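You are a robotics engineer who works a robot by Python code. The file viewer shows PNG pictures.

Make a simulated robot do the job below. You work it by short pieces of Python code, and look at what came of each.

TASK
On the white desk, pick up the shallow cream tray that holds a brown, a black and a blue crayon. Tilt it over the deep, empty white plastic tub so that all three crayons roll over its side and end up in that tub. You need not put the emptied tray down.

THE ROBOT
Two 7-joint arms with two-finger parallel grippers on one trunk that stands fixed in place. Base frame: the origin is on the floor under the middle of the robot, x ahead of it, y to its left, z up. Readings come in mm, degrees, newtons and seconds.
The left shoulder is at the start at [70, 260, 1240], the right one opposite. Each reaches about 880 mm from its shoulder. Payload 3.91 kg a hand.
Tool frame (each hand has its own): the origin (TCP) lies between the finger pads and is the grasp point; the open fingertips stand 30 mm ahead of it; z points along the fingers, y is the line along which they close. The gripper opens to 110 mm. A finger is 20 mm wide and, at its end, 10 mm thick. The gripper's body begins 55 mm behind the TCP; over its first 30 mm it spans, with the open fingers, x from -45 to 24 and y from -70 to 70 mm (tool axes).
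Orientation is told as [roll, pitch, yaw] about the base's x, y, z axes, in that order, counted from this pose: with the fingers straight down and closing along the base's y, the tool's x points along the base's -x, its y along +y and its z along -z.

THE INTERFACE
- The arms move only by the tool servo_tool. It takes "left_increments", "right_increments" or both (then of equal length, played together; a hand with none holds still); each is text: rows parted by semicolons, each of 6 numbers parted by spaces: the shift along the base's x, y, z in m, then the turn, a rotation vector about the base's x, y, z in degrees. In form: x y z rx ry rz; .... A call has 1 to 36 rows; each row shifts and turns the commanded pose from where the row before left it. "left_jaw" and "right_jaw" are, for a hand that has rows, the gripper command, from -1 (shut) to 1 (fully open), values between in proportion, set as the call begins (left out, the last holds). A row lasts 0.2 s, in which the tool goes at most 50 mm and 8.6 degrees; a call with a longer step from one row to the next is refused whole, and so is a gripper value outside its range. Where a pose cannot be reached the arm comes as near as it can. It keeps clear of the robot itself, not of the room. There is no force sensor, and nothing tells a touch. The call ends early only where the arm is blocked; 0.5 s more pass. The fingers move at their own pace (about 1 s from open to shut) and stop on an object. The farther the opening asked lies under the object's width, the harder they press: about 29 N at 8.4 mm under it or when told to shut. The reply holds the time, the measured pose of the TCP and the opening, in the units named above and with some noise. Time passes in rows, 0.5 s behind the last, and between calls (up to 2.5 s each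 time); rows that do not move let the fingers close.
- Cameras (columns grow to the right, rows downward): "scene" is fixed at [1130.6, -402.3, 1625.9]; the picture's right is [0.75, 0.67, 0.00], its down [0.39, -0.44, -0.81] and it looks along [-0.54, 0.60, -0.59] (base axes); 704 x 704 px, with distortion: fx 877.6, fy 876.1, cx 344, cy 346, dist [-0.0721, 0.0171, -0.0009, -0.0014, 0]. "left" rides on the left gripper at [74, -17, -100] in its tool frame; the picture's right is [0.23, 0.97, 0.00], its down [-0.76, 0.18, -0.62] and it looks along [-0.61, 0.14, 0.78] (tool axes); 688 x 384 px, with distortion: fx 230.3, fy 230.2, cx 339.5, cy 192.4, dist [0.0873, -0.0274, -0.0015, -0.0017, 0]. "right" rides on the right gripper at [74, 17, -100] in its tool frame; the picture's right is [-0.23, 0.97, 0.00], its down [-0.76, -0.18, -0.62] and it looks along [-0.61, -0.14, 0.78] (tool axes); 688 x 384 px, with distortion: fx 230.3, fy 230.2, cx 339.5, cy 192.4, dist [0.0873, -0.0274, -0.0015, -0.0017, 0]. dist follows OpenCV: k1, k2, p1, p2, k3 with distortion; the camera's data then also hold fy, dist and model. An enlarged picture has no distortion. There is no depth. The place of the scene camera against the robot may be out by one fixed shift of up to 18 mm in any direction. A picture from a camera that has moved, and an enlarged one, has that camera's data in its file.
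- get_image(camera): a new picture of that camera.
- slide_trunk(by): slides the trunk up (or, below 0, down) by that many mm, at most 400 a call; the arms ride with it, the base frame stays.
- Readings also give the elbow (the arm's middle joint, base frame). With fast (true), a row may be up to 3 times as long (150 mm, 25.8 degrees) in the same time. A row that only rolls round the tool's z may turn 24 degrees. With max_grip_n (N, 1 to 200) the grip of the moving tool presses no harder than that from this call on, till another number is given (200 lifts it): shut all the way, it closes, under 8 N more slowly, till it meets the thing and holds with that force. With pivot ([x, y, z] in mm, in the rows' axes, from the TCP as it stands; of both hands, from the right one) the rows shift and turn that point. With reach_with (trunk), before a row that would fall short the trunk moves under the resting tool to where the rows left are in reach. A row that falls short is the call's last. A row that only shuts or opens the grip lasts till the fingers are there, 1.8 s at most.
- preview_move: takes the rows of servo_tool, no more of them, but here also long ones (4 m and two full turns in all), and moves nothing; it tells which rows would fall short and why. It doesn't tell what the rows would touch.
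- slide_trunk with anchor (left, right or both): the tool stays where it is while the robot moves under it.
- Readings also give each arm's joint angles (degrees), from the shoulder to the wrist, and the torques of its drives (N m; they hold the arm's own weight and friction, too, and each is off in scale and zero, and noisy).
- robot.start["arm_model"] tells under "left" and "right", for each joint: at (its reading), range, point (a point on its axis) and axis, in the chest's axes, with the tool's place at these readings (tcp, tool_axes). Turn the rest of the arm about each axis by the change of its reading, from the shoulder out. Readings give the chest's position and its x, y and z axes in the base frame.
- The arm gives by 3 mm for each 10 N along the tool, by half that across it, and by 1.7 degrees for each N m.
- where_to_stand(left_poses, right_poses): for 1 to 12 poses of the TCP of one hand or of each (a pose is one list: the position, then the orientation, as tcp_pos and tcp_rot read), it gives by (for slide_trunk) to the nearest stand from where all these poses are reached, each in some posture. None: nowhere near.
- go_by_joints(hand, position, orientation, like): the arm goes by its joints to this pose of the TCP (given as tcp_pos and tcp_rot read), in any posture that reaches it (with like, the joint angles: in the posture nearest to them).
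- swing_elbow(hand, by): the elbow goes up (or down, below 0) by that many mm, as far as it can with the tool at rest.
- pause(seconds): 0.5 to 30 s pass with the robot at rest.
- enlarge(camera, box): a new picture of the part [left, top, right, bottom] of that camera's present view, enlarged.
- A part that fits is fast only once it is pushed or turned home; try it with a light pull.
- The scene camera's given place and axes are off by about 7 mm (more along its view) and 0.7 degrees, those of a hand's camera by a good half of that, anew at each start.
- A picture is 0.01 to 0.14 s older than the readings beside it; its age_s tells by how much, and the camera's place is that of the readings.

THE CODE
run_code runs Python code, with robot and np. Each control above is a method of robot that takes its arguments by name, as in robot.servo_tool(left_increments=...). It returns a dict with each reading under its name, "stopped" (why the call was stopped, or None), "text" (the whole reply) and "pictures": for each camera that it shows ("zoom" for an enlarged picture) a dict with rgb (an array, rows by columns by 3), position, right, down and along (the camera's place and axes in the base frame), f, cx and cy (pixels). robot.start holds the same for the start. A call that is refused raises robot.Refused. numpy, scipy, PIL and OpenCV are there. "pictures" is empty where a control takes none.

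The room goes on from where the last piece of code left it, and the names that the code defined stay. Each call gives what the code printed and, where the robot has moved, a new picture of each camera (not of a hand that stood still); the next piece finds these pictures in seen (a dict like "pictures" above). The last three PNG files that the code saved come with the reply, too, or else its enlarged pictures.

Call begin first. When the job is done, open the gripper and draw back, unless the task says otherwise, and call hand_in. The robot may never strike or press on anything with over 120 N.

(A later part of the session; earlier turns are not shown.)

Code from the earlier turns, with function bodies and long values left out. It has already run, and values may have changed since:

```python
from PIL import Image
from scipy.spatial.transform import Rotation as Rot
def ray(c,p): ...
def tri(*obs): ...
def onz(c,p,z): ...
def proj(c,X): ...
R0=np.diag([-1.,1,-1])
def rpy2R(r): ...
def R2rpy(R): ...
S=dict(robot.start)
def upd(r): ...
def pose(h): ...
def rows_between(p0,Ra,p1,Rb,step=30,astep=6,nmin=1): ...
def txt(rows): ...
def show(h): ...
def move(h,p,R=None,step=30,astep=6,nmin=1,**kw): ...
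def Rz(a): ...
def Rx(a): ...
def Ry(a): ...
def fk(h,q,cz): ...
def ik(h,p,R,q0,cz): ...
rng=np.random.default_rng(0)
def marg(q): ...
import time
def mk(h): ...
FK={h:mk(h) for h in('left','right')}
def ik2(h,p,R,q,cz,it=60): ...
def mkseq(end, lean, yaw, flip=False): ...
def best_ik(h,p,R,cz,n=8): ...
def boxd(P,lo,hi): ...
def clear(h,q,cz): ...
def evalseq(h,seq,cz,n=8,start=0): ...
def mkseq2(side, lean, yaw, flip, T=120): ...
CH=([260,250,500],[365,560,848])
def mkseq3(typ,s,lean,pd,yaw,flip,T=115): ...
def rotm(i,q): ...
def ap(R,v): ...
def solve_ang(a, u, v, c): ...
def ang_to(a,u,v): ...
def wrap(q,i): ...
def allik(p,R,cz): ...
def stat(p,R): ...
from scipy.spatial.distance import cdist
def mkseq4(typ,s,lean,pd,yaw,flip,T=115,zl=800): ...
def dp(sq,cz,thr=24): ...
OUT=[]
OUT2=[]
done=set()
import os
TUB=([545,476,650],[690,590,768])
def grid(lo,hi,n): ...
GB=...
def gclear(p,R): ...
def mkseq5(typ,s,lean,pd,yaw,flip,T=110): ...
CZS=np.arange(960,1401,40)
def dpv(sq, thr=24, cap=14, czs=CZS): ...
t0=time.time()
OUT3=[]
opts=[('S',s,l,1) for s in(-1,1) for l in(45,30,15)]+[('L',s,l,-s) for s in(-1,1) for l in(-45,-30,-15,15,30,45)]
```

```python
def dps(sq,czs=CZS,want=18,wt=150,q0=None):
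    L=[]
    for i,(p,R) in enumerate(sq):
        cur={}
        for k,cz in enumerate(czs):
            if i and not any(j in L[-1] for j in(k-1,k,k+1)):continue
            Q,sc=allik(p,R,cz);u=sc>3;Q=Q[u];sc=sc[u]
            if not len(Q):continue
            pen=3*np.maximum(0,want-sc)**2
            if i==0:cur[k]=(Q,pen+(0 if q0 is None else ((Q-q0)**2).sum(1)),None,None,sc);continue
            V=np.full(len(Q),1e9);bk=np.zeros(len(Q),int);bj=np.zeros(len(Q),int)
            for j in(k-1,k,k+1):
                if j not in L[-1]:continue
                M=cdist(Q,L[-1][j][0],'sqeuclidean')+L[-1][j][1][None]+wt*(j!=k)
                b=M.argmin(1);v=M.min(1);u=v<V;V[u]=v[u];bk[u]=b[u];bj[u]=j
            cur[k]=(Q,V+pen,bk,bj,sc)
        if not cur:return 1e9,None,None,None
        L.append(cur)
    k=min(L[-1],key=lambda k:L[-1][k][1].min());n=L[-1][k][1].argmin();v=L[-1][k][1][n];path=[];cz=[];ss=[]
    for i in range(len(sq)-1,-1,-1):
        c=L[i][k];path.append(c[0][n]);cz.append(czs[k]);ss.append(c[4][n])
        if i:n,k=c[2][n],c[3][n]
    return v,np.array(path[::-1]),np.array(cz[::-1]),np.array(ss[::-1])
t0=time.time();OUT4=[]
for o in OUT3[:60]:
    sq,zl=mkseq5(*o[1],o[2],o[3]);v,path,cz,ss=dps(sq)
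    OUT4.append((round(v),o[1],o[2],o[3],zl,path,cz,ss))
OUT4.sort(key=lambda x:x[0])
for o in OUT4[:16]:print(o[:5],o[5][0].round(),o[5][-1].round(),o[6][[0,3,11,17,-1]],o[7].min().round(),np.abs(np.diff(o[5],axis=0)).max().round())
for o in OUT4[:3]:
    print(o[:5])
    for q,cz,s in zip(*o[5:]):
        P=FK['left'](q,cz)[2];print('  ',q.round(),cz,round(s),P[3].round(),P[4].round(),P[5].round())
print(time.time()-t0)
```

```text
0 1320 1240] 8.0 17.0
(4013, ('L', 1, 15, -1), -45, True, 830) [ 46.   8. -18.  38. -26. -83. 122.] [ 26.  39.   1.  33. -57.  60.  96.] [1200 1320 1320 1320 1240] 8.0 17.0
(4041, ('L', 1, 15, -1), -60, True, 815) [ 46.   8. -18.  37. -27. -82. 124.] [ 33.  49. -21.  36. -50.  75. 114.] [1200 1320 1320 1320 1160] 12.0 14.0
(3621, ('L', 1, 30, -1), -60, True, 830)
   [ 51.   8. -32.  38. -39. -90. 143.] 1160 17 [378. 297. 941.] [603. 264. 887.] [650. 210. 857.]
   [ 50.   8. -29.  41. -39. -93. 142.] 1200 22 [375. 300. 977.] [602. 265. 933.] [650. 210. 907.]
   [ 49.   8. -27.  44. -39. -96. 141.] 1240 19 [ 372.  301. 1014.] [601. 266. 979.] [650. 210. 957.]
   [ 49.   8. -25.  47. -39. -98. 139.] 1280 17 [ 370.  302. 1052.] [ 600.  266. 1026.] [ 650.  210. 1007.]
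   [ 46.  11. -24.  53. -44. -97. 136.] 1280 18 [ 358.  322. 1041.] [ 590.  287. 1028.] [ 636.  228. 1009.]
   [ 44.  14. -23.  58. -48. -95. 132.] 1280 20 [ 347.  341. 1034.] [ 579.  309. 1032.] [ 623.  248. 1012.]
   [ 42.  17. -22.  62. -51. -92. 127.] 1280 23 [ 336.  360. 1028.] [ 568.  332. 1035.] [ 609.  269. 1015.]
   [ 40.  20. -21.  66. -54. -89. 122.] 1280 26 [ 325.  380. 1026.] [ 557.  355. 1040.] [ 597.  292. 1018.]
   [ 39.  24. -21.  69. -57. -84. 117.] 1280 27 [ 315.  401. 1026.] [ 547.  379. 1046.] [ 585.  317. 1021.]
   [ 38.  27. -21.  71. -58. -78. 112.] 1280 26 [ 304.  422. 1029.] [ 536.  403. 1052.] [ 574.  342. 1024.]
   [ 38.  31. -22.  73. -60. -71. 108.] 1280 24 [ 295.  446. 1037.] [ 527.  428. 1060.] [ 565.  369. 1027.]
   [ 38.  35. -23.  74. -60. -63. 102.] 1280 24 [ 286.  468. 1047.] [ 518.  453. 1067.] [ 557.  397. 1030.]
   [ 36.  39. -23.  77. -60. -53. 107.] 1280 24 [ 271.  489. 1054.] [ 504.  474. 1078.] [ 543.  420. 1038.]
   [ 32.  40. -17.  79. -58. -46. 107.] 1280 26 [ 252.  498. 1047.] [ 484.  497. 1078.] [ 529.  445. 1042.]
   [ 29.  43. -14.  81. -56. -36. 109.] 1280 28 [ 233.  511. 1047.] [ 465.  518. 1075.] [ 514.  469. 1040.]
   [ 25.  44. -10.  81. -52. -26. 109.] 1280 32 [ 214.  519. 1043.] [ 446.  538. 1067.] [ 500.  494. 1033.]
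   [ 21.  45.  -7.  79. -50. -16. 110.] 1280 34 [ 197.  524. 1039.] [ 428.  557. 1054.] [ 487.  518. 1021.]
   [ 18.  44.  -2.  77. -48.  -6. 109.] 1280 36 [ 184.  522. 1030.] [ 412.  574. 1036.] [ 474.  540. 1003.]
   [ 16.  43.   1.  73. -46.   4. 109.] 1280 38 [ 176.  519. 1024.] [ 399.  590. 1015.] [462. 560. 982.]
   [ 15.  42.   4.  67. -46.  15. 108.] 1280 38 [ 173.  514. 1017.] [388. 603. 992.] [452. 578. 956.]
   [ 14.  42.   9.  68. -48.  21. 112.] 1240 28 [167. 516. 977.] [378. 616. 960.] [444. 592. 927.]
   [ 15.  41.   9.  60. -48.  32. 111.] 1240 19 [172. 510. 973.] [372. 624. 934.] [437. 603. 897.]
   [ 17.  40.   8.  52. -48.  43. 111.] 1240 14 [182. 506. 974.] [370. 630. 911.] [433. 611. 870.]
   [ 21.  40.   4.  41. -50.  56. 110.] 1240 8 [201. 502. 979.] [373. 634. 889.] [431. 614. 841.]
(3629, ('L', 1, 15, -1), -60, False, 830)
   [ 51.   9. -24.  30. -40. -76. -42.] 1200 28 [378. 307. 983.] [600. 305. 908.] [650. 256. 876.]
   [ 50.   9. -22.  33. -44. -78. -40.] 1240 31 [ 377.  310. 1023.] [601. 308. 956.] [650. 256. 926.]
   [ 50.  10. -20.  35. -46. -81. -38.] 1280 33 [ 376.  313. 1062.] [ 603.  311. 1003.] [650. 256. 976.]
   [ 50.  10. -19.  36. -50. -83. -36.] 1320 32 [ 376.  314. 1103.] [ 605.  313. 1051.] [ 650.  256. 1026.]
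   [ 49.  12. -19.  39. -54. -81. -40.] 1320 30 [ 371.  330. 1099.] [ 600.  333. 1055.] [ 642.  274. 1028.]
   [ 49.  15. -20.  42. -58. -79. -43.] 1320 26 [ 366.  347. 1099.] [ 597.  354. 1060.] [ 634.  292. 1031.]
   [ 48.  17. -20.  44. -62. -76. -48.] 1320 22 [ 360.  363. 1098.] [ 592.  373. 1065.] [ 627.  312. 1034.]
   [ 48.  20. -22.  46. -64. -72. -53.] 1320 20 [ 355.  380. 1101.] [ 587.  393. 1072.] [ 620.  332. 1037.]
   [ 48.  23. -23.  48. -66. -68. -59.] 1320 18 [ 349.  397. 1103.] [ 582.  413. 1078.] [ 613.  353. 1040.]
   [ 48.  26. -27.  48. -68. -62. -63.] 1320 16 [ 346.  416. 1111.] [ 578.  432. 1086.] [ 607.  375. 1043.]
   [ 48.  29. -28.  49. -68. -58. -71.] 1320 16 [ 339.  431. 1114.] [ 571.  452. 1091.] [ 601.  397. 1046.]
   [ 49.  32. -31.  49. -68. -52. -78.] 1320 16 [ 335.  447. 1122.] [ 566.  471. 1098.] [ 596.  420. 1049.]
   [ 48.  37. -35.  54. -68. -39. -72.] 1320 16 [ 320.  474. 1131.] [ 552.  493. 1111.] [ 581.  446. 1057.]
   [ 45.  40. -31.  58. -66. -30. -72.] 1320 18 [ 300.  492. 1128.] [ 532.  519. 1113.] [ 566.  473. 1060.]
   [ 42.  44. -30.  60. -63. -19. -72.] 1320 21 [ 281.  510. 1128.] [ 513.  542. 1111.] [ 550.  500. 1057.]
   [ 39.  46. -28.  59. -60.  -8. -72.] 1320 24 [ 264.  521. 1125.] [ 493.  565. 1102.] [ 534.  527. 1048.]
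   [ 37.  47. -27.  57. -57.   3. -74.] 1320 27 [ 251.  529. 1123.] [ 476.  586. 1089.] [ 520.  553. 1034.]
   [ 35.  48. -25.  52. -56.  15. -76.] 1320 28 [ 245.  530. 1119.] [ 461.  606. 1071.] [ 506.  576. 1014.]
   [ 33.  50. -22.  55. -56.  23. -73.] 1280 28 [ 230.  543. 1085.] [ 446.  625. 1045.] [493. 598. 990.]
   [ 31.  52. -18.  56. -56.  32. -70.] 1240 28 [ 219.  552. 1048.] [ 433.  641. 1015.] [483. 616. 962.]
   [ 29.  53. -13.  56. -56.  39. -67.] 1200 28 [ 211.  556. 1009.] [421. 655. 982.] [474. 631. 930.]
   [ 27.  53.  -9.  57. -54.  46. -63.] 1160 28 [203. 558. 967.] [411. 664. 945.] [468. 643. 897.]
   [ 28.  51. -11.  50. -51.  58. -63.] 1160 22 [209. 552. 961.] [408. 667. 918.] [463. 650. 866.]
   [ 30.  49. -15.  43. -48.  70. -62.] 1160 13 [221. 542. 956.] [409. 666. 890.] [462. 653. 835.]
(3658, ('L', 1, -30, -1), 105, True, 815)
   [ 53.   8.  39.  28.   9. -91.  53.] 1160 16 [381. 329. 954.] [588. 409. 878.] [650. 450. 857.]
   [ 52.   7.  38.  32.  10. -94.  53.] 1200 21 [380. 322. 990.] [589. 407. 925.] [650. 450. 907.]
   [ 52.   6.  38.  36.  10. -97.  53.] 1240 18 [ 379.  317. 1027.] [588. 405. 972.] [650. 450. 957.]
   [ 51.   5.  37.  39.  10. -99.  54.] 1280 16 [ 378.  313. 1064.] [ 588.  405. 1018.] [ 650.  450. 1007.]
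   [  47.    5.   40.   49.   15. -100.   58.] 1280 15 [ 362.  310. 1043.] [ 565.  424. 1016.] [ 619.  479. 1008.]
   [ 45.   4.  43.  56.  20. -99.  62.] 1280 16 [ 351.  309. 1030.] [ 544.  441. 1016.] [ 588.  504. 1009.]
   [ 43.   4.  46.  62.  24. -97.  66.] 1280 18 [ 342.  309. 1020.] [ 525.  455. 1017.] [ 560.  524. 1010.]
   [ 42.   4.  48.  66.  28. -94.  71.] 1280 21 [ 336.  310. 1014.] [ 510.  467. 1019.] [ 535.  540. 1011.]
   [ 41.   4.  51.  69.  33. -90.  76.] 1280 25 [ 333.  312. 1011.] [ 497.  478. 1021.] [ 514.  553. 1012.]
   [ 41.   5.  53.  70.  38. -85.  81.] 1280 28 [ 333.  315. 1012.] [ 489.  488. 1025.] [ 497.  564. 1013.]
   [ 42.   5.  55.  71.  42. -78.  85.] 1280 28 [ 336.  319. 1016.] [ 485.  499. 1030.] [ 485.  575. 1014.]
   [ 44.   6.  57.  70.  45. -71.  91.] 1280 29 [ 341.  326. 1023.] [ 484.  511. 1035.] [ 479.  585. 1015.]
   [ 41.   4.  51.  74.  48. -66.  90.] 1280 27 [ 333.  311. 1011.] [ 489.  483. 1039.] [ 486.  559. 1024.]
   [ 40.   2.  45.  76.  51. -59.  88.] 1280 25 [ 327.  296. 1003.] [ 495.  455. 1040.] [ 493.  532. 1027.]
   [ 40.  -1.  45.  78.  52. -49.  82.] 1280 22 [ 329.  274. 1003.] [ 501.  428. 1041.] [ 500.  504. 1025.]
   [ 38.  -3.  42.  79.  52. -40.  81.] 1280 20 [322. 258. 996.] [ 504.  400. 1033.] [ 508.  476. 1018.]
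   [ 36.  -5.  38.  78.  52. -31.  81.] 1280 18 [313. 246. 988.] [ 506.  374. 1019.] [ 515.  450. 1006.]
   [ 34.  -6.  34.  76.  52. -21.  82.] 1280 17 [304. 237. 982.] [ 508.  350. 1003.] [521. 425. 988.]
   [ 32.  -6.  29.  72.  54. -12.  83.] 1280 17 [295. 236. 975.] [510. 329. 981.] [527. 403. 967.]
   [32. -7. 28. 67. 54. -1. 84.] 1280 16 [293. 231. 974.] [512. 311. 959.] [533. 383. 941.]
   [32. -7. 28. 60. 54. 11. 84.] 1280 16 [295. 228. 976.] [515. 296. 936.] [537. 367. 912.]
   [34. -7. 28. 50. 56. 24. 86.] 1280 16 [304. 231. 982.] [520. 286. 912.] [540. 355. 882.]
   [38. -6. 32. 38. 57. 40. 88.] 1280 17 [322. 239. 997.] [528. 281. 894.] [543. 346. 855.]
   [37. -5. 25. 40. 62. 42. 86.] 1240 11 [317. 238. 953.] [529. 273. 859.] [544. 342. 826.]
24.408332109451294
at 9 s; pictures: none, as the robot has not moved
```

```python
r=move('right',[420,-120,1160],rpy2R([10,0,0]))
r=upd(robot.slide_trunk(by=120));show('left');show('right')
cz=S['chest position'][2]
Rpre=Rx(15)@Rz(90)@R0
Q,sc=allik([590,300,1060],Rpre,cz)
qt=Q[np.argmin(((Q-[46,8,-25,50,-40,-90,135])**2).sum(1))];print(qt.round(),R2rpy(Rpre))
q0=np.array(S['left_joint angles'])
for f in np.linspace(0,1,9):
    a,B,P,_=FK['left'](q0*(1-f)+qt*f,cz);print(a.round(),P[3].round(),P[4].round())
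```

```text
right [420.9, -119.7, 1161.4] [10.0, 0.1, -0.3] w 109.9 q [132.0, 25.5, -109.6, 123.1, -57.2, 29.5, -166.9] elbow [340.0, -399.4, 1468.7] chest [-0.6, -1.5, 1241.2] stopped None
left [418.4, 430.7, 1207.0] [0.4, 34.6, 0.4] w 110.2 q [-51.9, 146.5, 27.6, 93.4, -83.9, 52.3, 119.9] elbow [343.8, 456.3, 1537.8] chest [0.3, 1.1, 1358.9] stopped None
right [421.9, -119.9, 1280.8] [9.9, 0.2, -0.3] w 109.9 q [132.0, 25.5, -109.6, 123.1, -57.3, 29.6, -167.0] elbow [339.4, -397.6, 1588.9] chest [0.3, 1.1, 1358.9] stopped None
[  97.   23. -114.   78.  -82.    2. -126.] [ 6.36110936e-15 -1.50000000e+01  9.00000000e+01]
[ 418.  430. 1207.] [ 341.  457. 1537.] [ 527.  376. 1420.]
[ 364.  563. 1234.] [ 234.  541. 1554.] [ 451.  534. 1467.]
[ 290.  634. 1190.] [ 140.  603. 1506.] [ 359.  646. 1434.]
[ 251.  630. 1095.] [  94.  635. 1415.] [ 308.  692. 1339.]
[270. 567. 999.] [ 112.  635. 1317.] [ 327.  668. 1233.]
[332. 473. 941.] [ 185.  605. 1250.] [ 403.  587. 1168.]
[410. 383. 932.] [ 286.  549. 1240.] [ 494.  470. 1169.]
[497. 324. 970.] [ 377.  473. 1292.] [ 561.  343. 1228.]
[ 590.  300. 1060.] [ 427.  384. 1390.] [ 588.  229. 1318.]
at 12 s; pictures: scene, right, left
```

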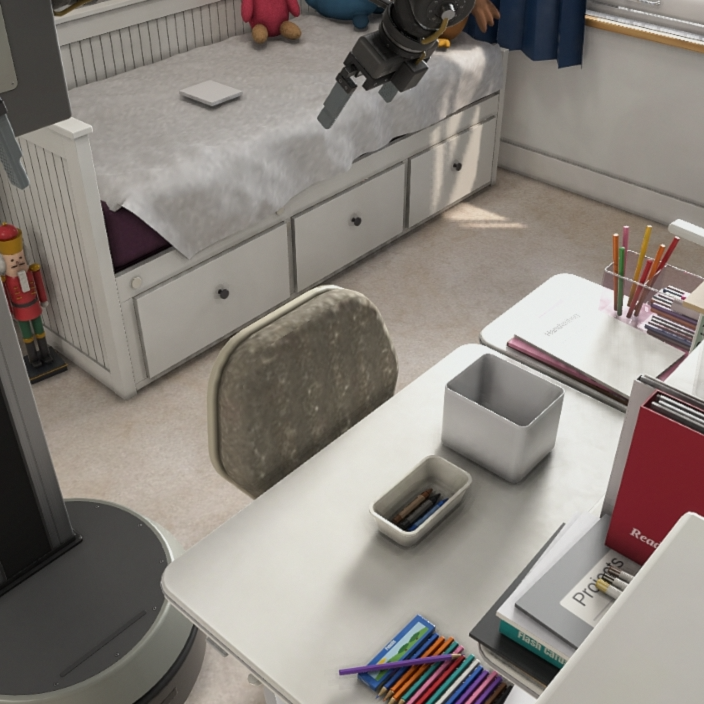

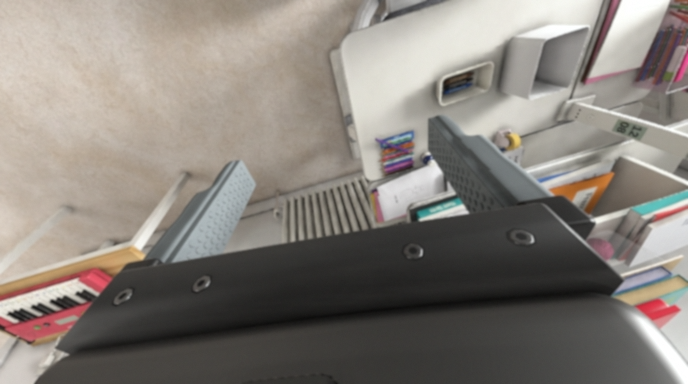

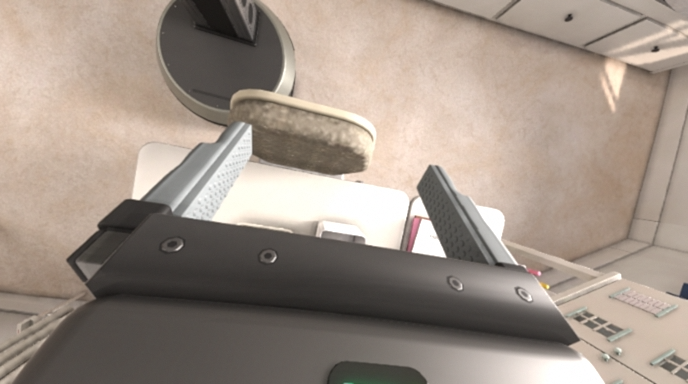

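```python
r=upd(robot.slide_trunk(by=65));show('left')
cz=S['chest position'][2]
Rpre=Rx(15)@Rz(90)@R0
for z in(1020,990,960):
    Q,sc=allik([620,300,z],Rpre,cz)
    i=np.argmin(((Q-[46,8,-25,50,-40,-90,135])**2).sum(1));qt=Q[i];print(z,qt.round(),sc[i].round())
    q0=np.array(S['left_joint angles'])
    for f in np.linspace(0,1,9):
        a,B,P,_=FK['left'](q0*(1-f)+qt*f,cz);print('   ',a.round(),P[3].round(),P[4].round())
```

```text
left [418.8, 430.2, 1272.4] [0.4, 34.6, 0.4] w 110.2 q [-51.8, 146.7, 27.4, 93.3, -83.7, 52.5, 119.8] elbow [340.2, 456.6, 1603.8] chest [0.5, 0.2, 1425.0] stopped None
1020 [  39.    4.    2.   68.  -40. -111.  125.] 4.0
    [ 419.  430. 1274.] [ 341.  456. 1604.] [ 528.  375. 1487.]
    [ 441.  553. 1275.] [ 252.  547. 1595.] [ 473.  511. 1528.]
    [ 442.  662. 1255.] [ 166.  609. 1538.] [ 399.  620. 1514.]
    [ 434.  739. 1204.] [ 107.  637. 1444.] [ 335.  689. 1447.]
    [ 433.  767. 1124.] [  89.  628. 1333.] [ 309.  708. 1345.]
    [ 458.  730. 1035.] [ 117.  581. 1229.] [ 332.  672. 1240.]
    [510. 629. 970.] [ 179.  503. 1155.] [ 399.  585. 1164.]
    [574. 476. 960.] [ 259.  401. 1127.] [ 486.  456. 1144.]
    [ 620.  300. 1020.] [ 330.  284. 1150.] [ 561.  298. 1188.]
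990 [  38.    5.   -1.   63.  -42. -105.  129.] 10.0
    [ 419.  430. 1274.] [ 341.  456. 1604.] [ 528.  375. 1487.]
    [ 440.  555. 1276.] [ 252.  546. 1595.] [ 474.  512. 1528.]
    [ 438.  665. 1254.] [ 167.  608. 1540.] [ 400.  624. 1514.]
    [ 425.  744. 1199.] [ 108.  637. 1447.] [ 335.  695. 1446.]
    [ 422.  771. 1113.] [  90.  629. 1337.] [ 307.  716. 1342.]
    [ 447.  733. 1018.] [ 116.  585. 1234.] [ 329.  681. 1233.]
    [501. 629. 948.] [ 177.  509. 1159.] [ 396.  593. 1153.]
    [569. 476. 934.] [ 256.  408. 1130.] [ 484.  462. 1127.]
    [620. 300. 990.] [ 328.  294. 1149.] [ 562.  301. 1166.]
960 [ 39.   7.  -6.  58. -44. -98. 133.] 17.0
    [ 419.  430. 1274.] [ 341.  456. 1604.] [ 528.  375. 1487.]
    [ 439.  557. 1277.] [ 253.  545. 1596.] [ 475.  515. 1529.]
    [ 433.  670. 1255.] [ 168.  607. 1542.] [ 400.  630. 1515.]
    [ 416.  750. 1195.] [ 109.  637. 1451.] [ 334.  703. 1445.]
    [ 410.  776. 1102.] [  91.  630. 1342.] [ 305.  725. 1338.]
    [ 434.  735. 1000.] [ 117.  588. 1239.] [ 327.  690. 1225.]
    [491. 630. 925.] [ 178.  514. 1165.] [ 394.  602. 1140.]
    [562. 476. 907.] [ 257.  416. 1134.] [ 484.  468. 1111.]
    [620. 300. 960.] [ 330.  304. 1152.] [ 564.  304. 1146.]
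at 14 s; pictures: scene, right, left
```

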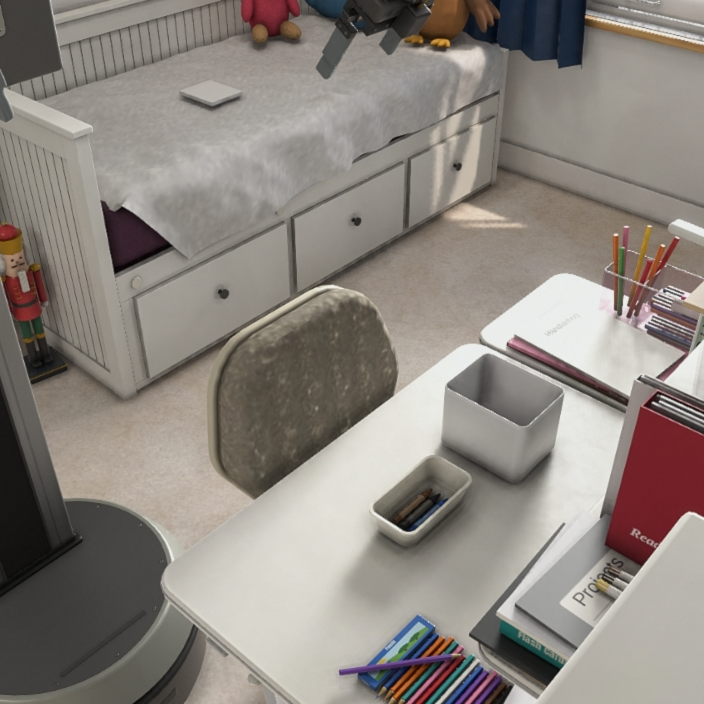

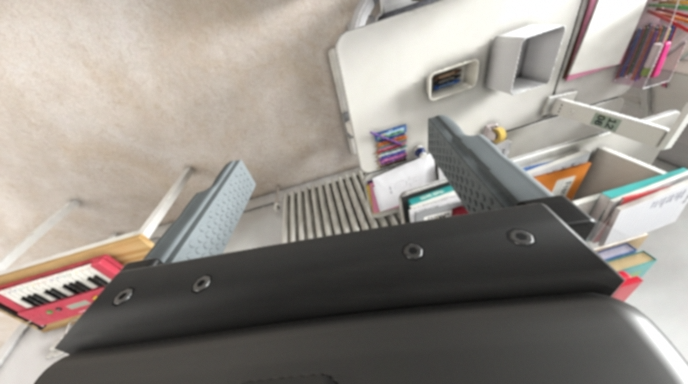

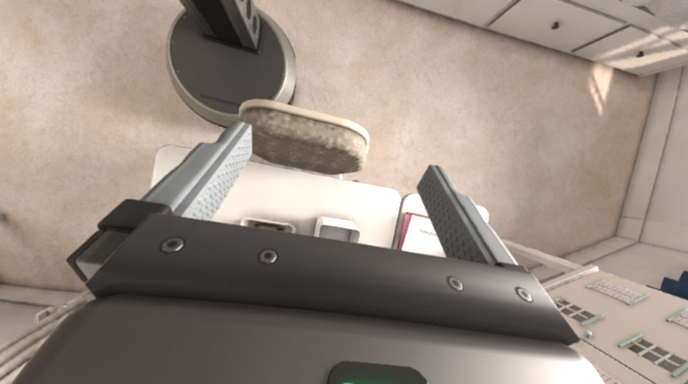

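```python
Q,sc=allik([620,300,980],Rpre,cz);qt=Q[np.argmin(((Q-[46,8,-25,50,-40,-90,135])**2).sum(1))]
q0=np.array(S['left_joint angles'])
def dev(qa,qb):
    P=np.array([FK['left'](qa*(1-f)+qb*f,cz)[0] for f in np.linspace(0,1,9)])
    d=P[-1]-P[0];t=np.clip((P-P[0])@d/(d@d+1e-9),0,1);return np.linalg.norm(P-P[0]-t[:,None]*d,axis=1).max(),min(P[0,2],P[-1,2])-P[:,2].min(),P
best=[]
for k in range(3000):
    qm=(q0+qt)/2+rng.normal(0,1,7)*[20,15,25,20,15,20,10]
    if marg(qm)<10:continue
    a=dev(q0,qm);b=dev(qm,qt);Pa=np.vstack([a[2],b[2]])
    best.append((max(a[0],b[0])+3*max(a[1],b[1])+max(0,Pa[:,1].max()-620)+2*max(0,Pa[:,0].max()-630),qm))
best.sort(key=lambda x:x[0]);qm=best[0][1];print(best[0][0],qm.round())
for qa,qb in((q0,qm),(qm,qt)):
    for f in np.linspace(0,1,5):
        a,B,P,_=FK['left'](qa*(1-f)+qb*f,cz);print('   ',a.round(),B[:,2].round(2),P[3].round(),P[4].round())
```

```text
129.03361877270265 [  5.  65.  14. 112. -61. -36. 108.]
    [ 419.  430. 1274.] [-0.57  0.   -0.82] [ 341.  456. 1604.] [ 528.  375. 1487.]
    [ 419.  536. 1269.] [-0.2   0.01 -0.98] [ 235.  557. 1594.] [ 451.  499. 1524.]
    [ 431.  594. 1241.] [ 0.21  0.02 -0.98] [ 142.  620. 1520.] [ 372.  578. 1501.]
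    [ 471.  603. 1216.] [ 0.56  0.06 -0.83] [  96.  638. 1402.] [ 325.  604. 1438.]
    [ 531.  567. 1217.] [ 0.79  0.14 -0.59] [ 113.  607. 1278.] [ 326.  578. 1371.]
    [ 531.  567. 1217.] [ 0.79  0.14 -0.59] [ 113.  607. 1278.] [ 326.  578. 1371.]
    [ 565.  592. 1142.] [ 0.71  0.3  -0.64] [ 155.  556. 1203.] [ 371.  576. 1290.]
    [ 594.  549. 1055.] [ 0.52  0.34 -0.79] [ 212.  483. 1153.] [ 433.  528. 1217.]
    [615. 442. 992.] [ 0.27  0.29 -0.92] [ 275.  395. 1135.] [ 503.  434. 1169.]
    [620. 300. 980.] [ 0.    0.26 -0.97] [ 329.  297. 1150.] [ 563.  303. 1160.]
at 14 s; pictures: none, as the robot has not moved
```

```python
def goq(q,cz=None):
    cz=S['chest position'][2]
    a,B,P,_=FK['left'](np.array(q,float),cz)
    r=upd(robot.go_by_joints(hand='left',position=[float(x) for x in a],orientation=[float(x) for x in R2rpy(B)],like=[float(x) for x in q]));show('left');return r
r=goq(qm);print(r['text'])
if np.abs(np.array(S['left_joint angles'])-qm).max()<25:
    r=goq(qt);print(qt.round(1))
```

```text
left [532.5, 567.6, 1215.9] [-14.0, -52.3, 27.0] w 110.2 q [5.1, 65.8, 13.5, 111.7, -60.5, -35.7, 107.5] elbow [115.6, 610.4, 1282.8] chest [0.8, 0.7, 1425.8] stopped None
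clock: 16.9
left_tcp_pos: [532.5, 567.6, 1215.9]
left_tcp_rot: [-14.0, -52.3, 27.0]
left_grip_width: 110.2
left_joint angles: [5.1, 65.8, 13.5, 111.7, -60.5, -35.7, 107.5]
left_joint torques: [8.45, 15.74, 8.41, 2.69, 1.69, -0.02, -0.05]
left_elbow: [115.6, 610.4, 1282.8]
right_tcp_pos: [420.9, -119.8, 1347.8]
right_tcp_rot: [9.9, 0.2, -0.3]
right_grip_width: 109.9
right_joint angles: [131.9, 25.4, -109.4, 123.1, -57.4, 29.6, -166.9]
right_joint torques: [21.42, -0.75, 7.56, -2.37, -0.09, 0.09, -0.14]
right_elbow: [339.7, -397.0, 1655.6]
trunk travel left (down, up): [-935.0, 5.0]
chest position: [0.8, 0.7, 1425.8]
chest axes: [[1.0, -0.0001, -0.0002], [0.0001, 1.0, -0.0002], [0.0002, 0.0002, 1.0]]
left [618.9, 300.5, 979.9] [0.2, -14.9, 90.0] w 110.2 q [38.6, 5.8, -2.5, 61.4, -42.7, -103.1, 130.3] elbow [330.3, 299.3, 1149.6] chest [0.0, 0.8, 1424.5] stopped None
[  38.6    5.9   -2.5   61.3  -43.5 -102.9  131. ]
at 20 s; pictures: scene, left
```

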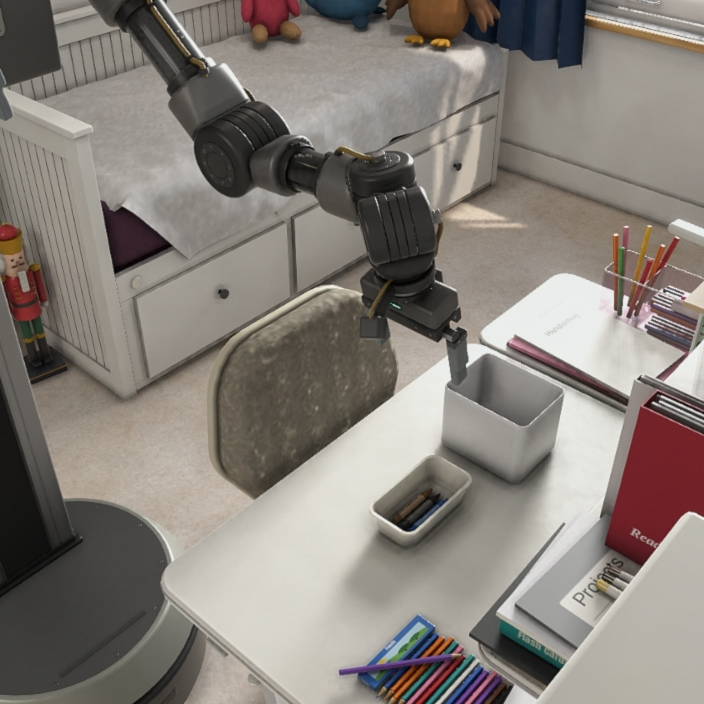

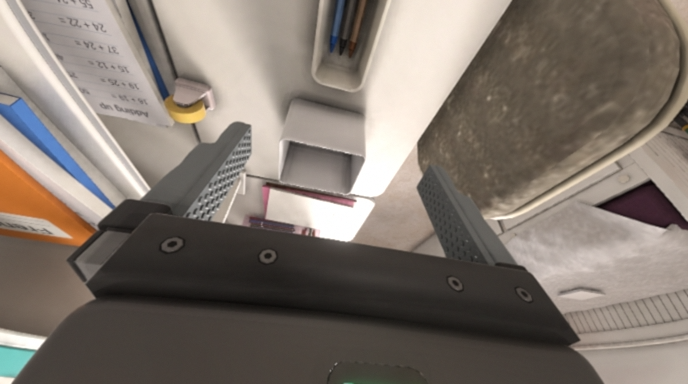

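```python
V0=seen['left']
r=upd(robot.slide_trunk(by=-130))
r=move('left',[615,290,815],Rx(8)@Rz(90)@R0,step=15,astep=4)
V1=robot.get_image(camera='left')['pictures']['left']
print(proj(V1,[[578,255,692],[653,255,692],[653,405,692],[578,405,692]]))
E1=robot.enlarge(camera='left',box=[190,0,500,260])['pictures']['zoom']
```

```text
left [614.9, 289.7, 813.9] [-0.1, -8.2, 90.0] w 110.2 q [36.8, 5.6, 0.1, 57.8, -43.0, -95.6, 129.4] elbow [320.9, 296.6, 1013.7] chest [0.3, -0.3, 1296.7] stopped None
[[397.50659455  56.6982181 ]
 [304.74943731  29.99631414]
 [291.36228452 173.79572081]
 [349.70752871 184.92248063]]
at 23 s; pictures: scene, right, left, 027_zoom.png
```

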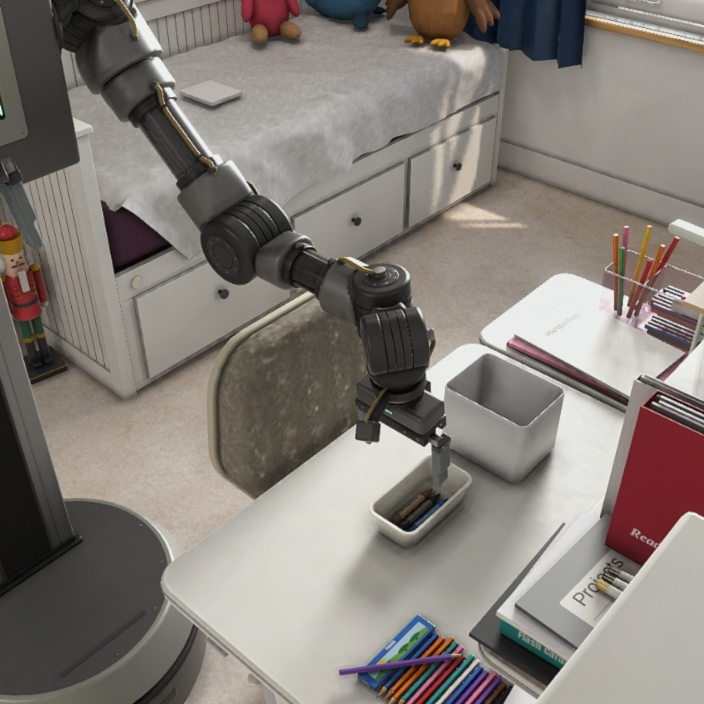

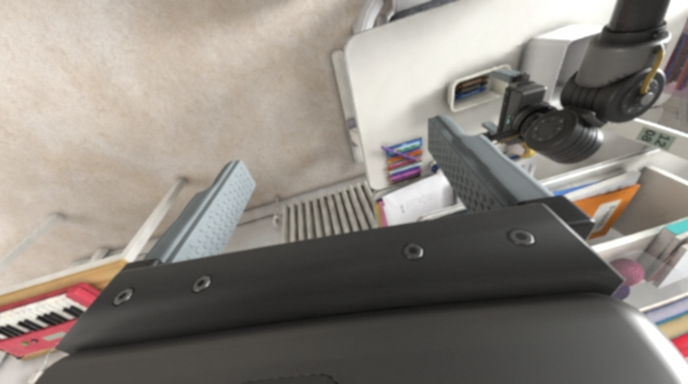

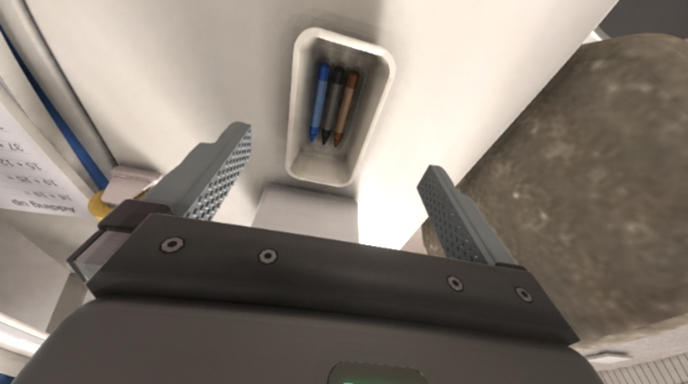

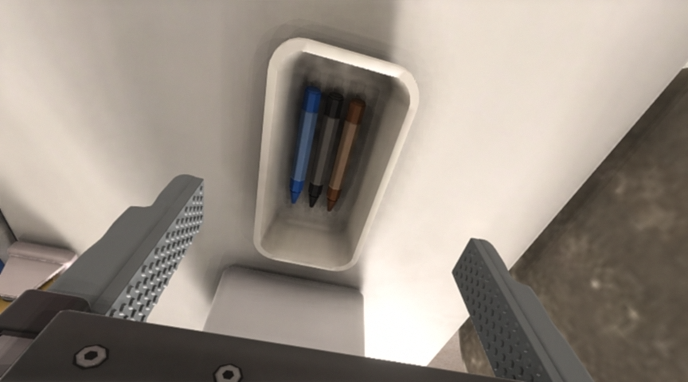

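```python
def zoomL(X,name=None,pad=15):
    v=robot.get_image(camera='left')['pictures']['left']
    uv=proj(v,X);lo=uv.min(0)-pad;hi=uv.max(0)+pad;c=(lo+hi)/2;h=max(hi[1]-lo[1],(hi[0]-lo[0])*384/688);w=h*688/384
    box=[int(max(0,c[0]-w/2)),int(max(0,c[1]-h/2)),int(min(688,c[0]+w/2)),int(min(384,c[1]+h/2))]
    z=robot.enlarge(camera='left',box=box)['pictures']['zoom']
    if name:Image.fromarray(z['rgb']).resize((z['rgb'].shape[1]*2,z['rgb'].shape[0]*2),Image.LANCZOS).save(name)
    return z
TR=[[575,253,692],[656,253,692],[656,405,692],[575,405,692],[575,253,650],[656,405,650]]
r=move('left',[690,285,800],Rx(3)@Rz(90)@R0,step=15,astep=4)
E2=zoomL(TR,'e2.png')
r=move('left',[560,285,800],Rx(3)@Rz(90)@R0,step=15,astep=4)
E3=zoomL(TR,'e3.png')
E4=robot.enlarge(camera='scene',box=[360,440,480,560])['pictures']['zoom'];Image.fromarray(E4['rgb']).save('e4.png')
```

```text
left [689.3, 286.3, 802.4] [0.0, -2.8, 89.9] w 110.2 q [59.2, 2.1, -3.9, 10.3, -4.4, -69.5, 94.3] elbow [408.3, 270.9, 1127.0] chest [0.3, -0.4, 1297.0] stopped None
left [559.7, 284.8, 798.1] [0.0, -2.8, 89.9] w 110.2 q [26.4, 0.5, 12.0, 73.0, -42.4, -101.4, 120.8] elbow [265.5, 270.1, 970.4] chest [0.2, -1.0, 1293.9] stopped None
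at 27 s; pictures: scene, left, e2.png, e3.png, e4.png
```

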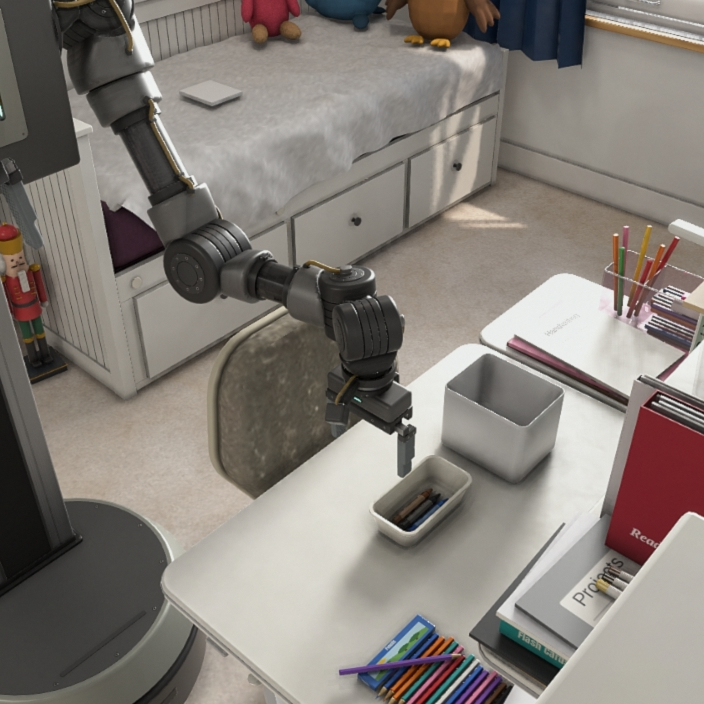

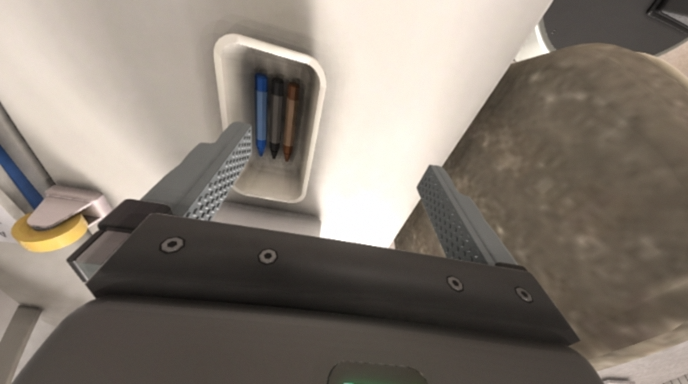

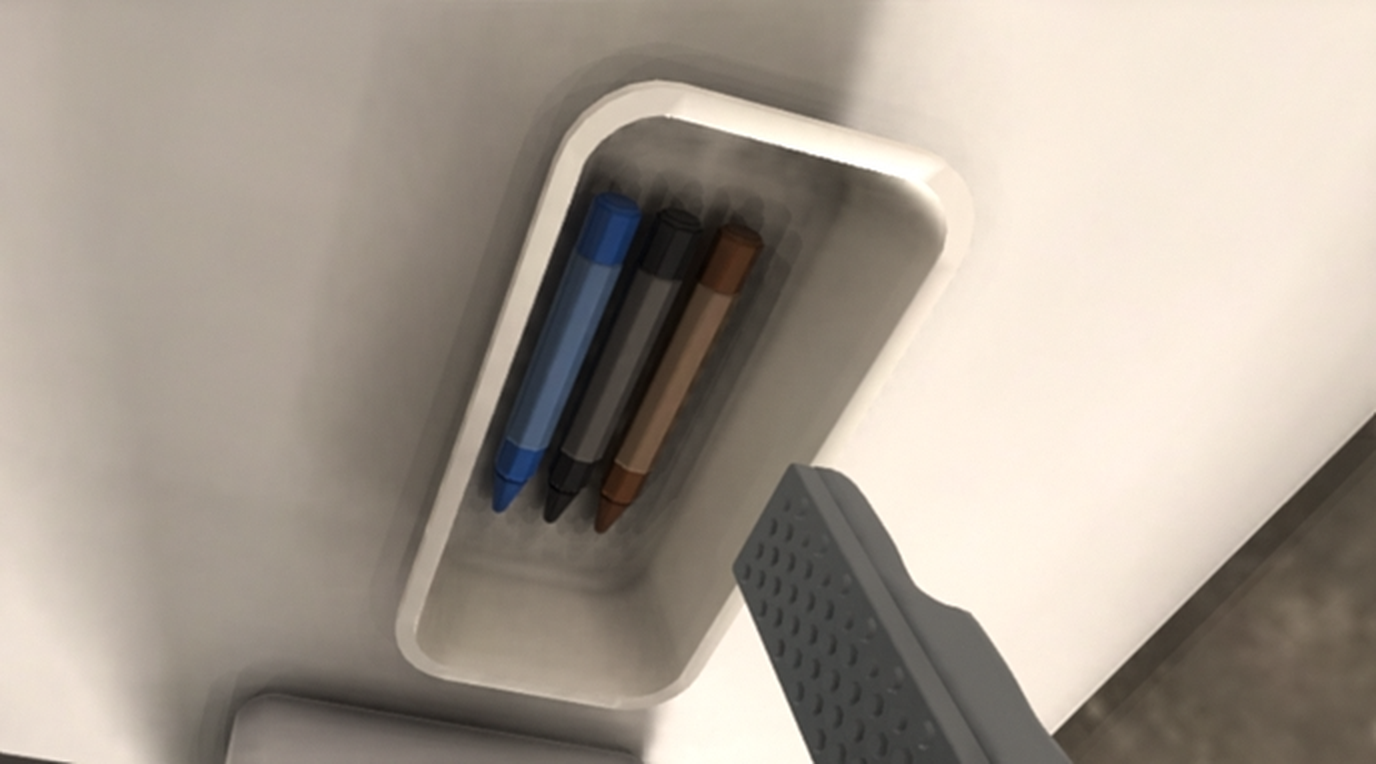

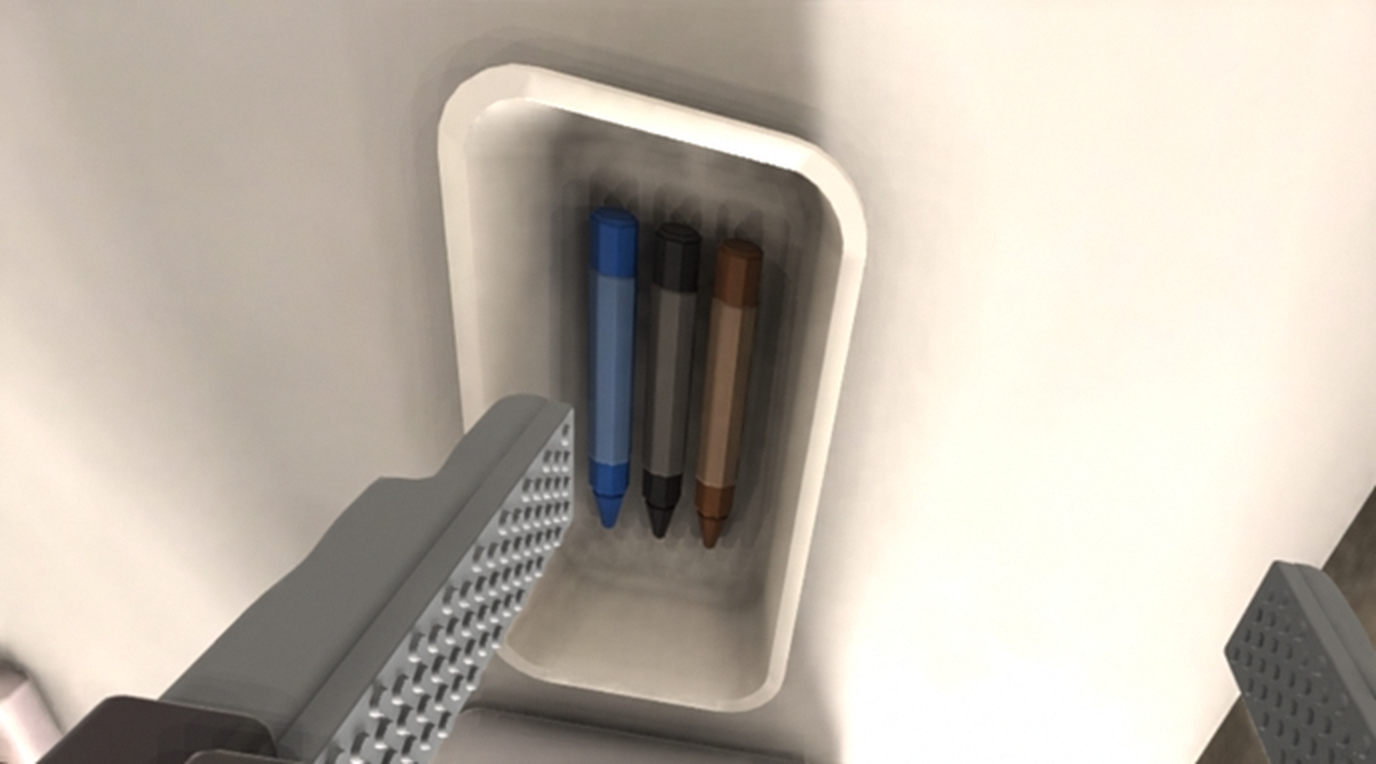

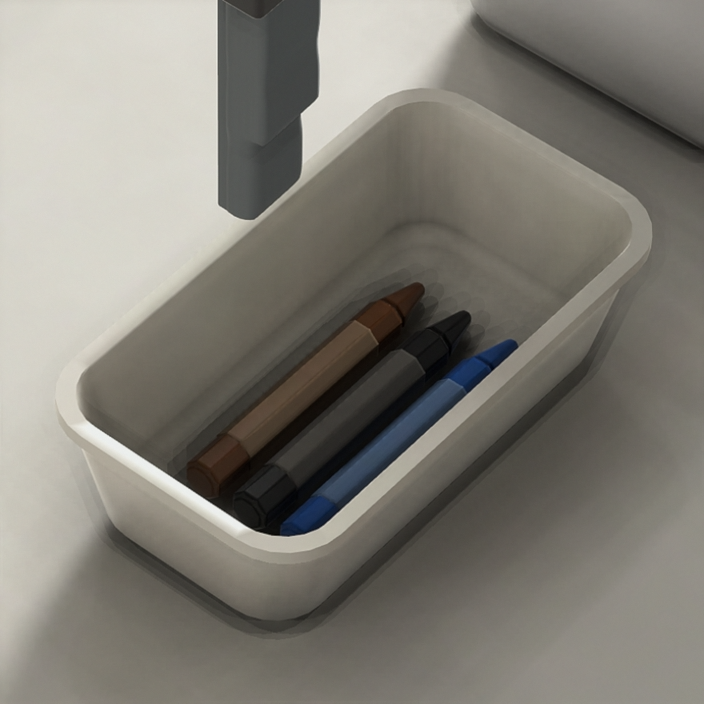

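```python
h=lambda p:((p[0]-.5)/2,(p[1]-.5)/2)
print('blue tip',tri((E2,h((499,510))),(E3,h((609,525)))))
print('black tip',tri((E2,h((549,520))),(E3,h((660,535)))))
print('brown tip',tri((E2,h((600,530))),(E3,h((710,545)))))
print('blue end',tri((E2,h((617,203))),(E3,h((614,216)))))
print('brown end',tri((E2,h((742,234))),(E3,h((740,248)))))
print('rim inner vertex far/-y',tri((E2,h((668,116))),(E3,h((527,98)))))
print('rim outer vertex far/-y',tri((E2,h((660,80))),(E3,h((513,64)))))
print('rim inner vertex near/-y',tri((E2,h((946,243))),(E3,h((843,243)))))
for z in(686,690,694,698):
    print(z)
    print('  far outer',[onz(E2,h(p),z)[:2] for p in[(555,155),(480,375),(400,610)]],[onz(E3,h(p),z)[:2] for p in[(439,140),(461,410)]])
    print('  far inner',[onz(E2,h(p),z)[:2] for p in[(581,172),(503,380),(417,620)]],[onz(E3,h(p),z)[:2] for p in[(466,150),(482,400)]])
    print('  near outer',[onz(E2,h(p),z)[:2] for p in[(965,250),(835,450)]],[onz(E3,h(p),z)[:2] for p in[(865,260),(825,470),(784,675)]])
    print('  near inner',[onz(E2,h(p),z)[:2] for p in[(940,255),(815,455)]],[onz(E3,h(p),z)[:2] for p in[(842,260),(806,470),(770,670)]])
    print('  -y outer',[onz(E2,h(p),z)[:2] for p in[(700,87),(920,147)]],[onz(E3,h(p),z)[:2] for p in[(550,70),(800,138)]])
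    print('  +y outer',[onz(E2,h(p),z)[:2] for p in[(450,681),(610,709)]],[onz(E3,h(p),z)[:2] for p in[(550,682),(710,711)]])
```

```text
blue tip (array([635.8, 372.7, 662.1]), [0.9, 0.9])
black tip (array([621. , 373.3, 661.2]), [0.9, 0.9])
brown tip (array([606. , 373.2, 661.4]), [0.9, 0.9])
blue end (array([635.6, 285.1, 661.5]), [0.9, 0.9])
brown end (array([605.7, 285. , 662.4]), [0.8, 0.8])
rim inner vertex far/-y (array([643.1, 256.3, 696.5]), [1.0, 1.0])
rim outer vertex far/-y (array([646.1, 251.7, 694.1]), [0.8, 0.8])
rim inner vertex near/-y (array([581.1, 266.7, 697.1]), [0.1, 0.1])
686
  far outer [array([658.1, 271.8]), array([658.3, 321.7]), array([658.6, 395.3])] [array([664.2, 269.5]), array([665.2, 329.5])]
  far inner [array([652.1, 273.7]), array([652.9, 321.7]), array([653.2, 397.8])] [array([659. , 270.1]), array([660. , 325.6])]
  near outer [array([569.6, 270.5]), array([570.9, 321.4])] [array([576.1, 272.4]), array([576.3, 324.9]), array([577.1, 396.8])]
  near inner [array([574. , 272.6]), array([574.8, 323.8])] [array([580.9, 273.6]), array([581. , 326.1]), array([581.5, 395.8])]
  -y outer [array([635.9, 253.7]), array([590., 254.])] [array([641.9, 252. ]), array([593.2, 252.4])]
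  +y outer [array([638.1, 418.6]), array([589.4, 418.9])] [array([646.8, 416.8]), array([597.8, 417.5])]
690
  far outer [array([659. , 270.6]), array([659.2, 319.5]), array([659.5, 391.8])] [array([662.5, 268.3]), array([663.5, 327.1])]
  far inner [array([653.1, 272.5]), array([653.9, 319.6]), array([654.2, 394.2])] [array([657.4, 268.9]), array([658.4, 323.3])]
  near outer [array([572.2, 269.3]), array([573.4, 319.2])] [array([576.1, 271.1]), array([576.3, 322.7]), array([577.1, 393.2])]
  near inner [array([576.5, 271.4]), array([577.3, 321.6])] [array([580.9, 272.3]), array([580.9, 323.8]), array([581.4, 392.2])]
  -y outer [array([637.3, 252.8]), array([592.2, 253.2])] [array([640.7, 251.1]), array([592.9, 251.5])]
  +y outer [array([639.3, 414.7]), array([591.6, 414.9])] [array([645.4, 412.8]), array([597.4, 413.5])]
694
  far outer [array([660. , 269.4]), array([660.1, 317.4]), array([660.4, 388.3])] [array([660.8, 267.1]), array([661.9, 324.8])]
  far inner [array([654.1, 271.2]), array([654.9, 317.4]), array([655.2, 390.7])] [array([655.9, 267.7]), array([656.9, 321. ])]
  near outer [array([574.7, 268.1]), array([576. , 317.1])] [array([576.1, 269.9]), array([576.3, 320.4]), array([577.1, 389.5])]
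  near inner [array([578.9, 270.2]), array([579.7, 319.4])] [array([580.8, 271. ]), array([580.8, 321.5]), array([581.3, 388.6])]
  -y outer [array([638.6, 252. ]), array([594.4, 252.3])] [array([639.4, 250.2]), array([592.6, 250.6])]
  +y outer [array([640.6, 410.7]), array([593.8, 411. ])] [array([644.1, 408.7]), array([597. , 409.4])]
698
  far outer [array([660.9, 268.2]), array([661.1, 315.3]), array([661.3, 384.8])] [array([659.2, 265.9]), array([660.2, 322.4])]
  far inner [array([655.1, 270. ]), array([655.9, 315.3]), array([656.2, 387.1])] [array([654.3, 266.4]), array([655.3, 318.7])]
  near outer [array([577.3, 266.9]), array([578.5, 315. ])] [array([576.1, 268.6]), array([576.3, 318.1]), array([577.1, 385.9])]
  near inner [array([581.4, 269. ]), array([582.2, 317.2])] [array([580.7, 269.7]), array([580.7, 319.2]), array([581.3, 384.9])]
  -y outer [array([639.9, 251.1]), array([596.6, 251.4])] [array([638.2, 249.3]), array([592.3, 249.7])]
  +y outer [array([641.9, 406.7]), array([596., 407.])] [array([642.8, 404.7]), array([596.6, 405.4])]
at 27 s; pictures: none, as the robot has not moved
```

```python
print('floor near edge',[onz(E2,h(p),657) for p in[(800,260),(650,570)]],'floor far edge',[onz(E3,h(p),657) for p in[(556,160),(562,380)]])
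r=move('left',[600,290,830],Rx(3)@Rz(90)@R0,step=15,astep=4)
r=upd(robot.slide_trunk(by=60))
TB=[[540,470,768],[695,470,768],[695,595,768],[540,595,768]]
r=move('left',[640,450,890],Rx(0)@Rz(80)@R0,step=20,astep=4)
E5=zoomL(TB,'e5.png')
r=move('left',[585,480,890],Rx(0)@Rz(80)@R0,step=20,astep=4)
E6=zoomL(TB,'e6.png')
```

```text
floor near edge [array([587.2, 290.2, 657. ]), array([584.1, 388. , 657. ])] floor far edge [array([650. , 276.4, 657. ]), array([649.9, 331.2, 657. ])]
left [600.9, 291.0, 830.0] [-0.1, -3.3, 90.5] w 110.2 q [33.5, 1.6, 10.9, 66.9, -39.8, -102.2, 119.6] elbow [303.6, 278.5, 994.6] chest [0.4, -1.1, 1293.9] stopped None
left [638.0, 450.5, 892.3] [0.2, -0.4, 79.9] w 110.2 q [47.1, 18.3, 12.0, 36.8, -38.8, -85.3, 96.9] elbow [351.5, 385.2, 1134.5] chest [1.1, 0.3, 1355.0] stopped None
left [584.8, 479.5, 889.3] [0.1, 0.3, 79.8] w 110.2 q [38.8, 17.9, 26.3, 50.3, -53.1, -94.2, 101.6] elbow [315.1, 386.9, 1094.2] chest [1.3, 0.3, 1354.6] stopped None
at 33 s; pictures: scene, right, left, e5.png, e6.png
```

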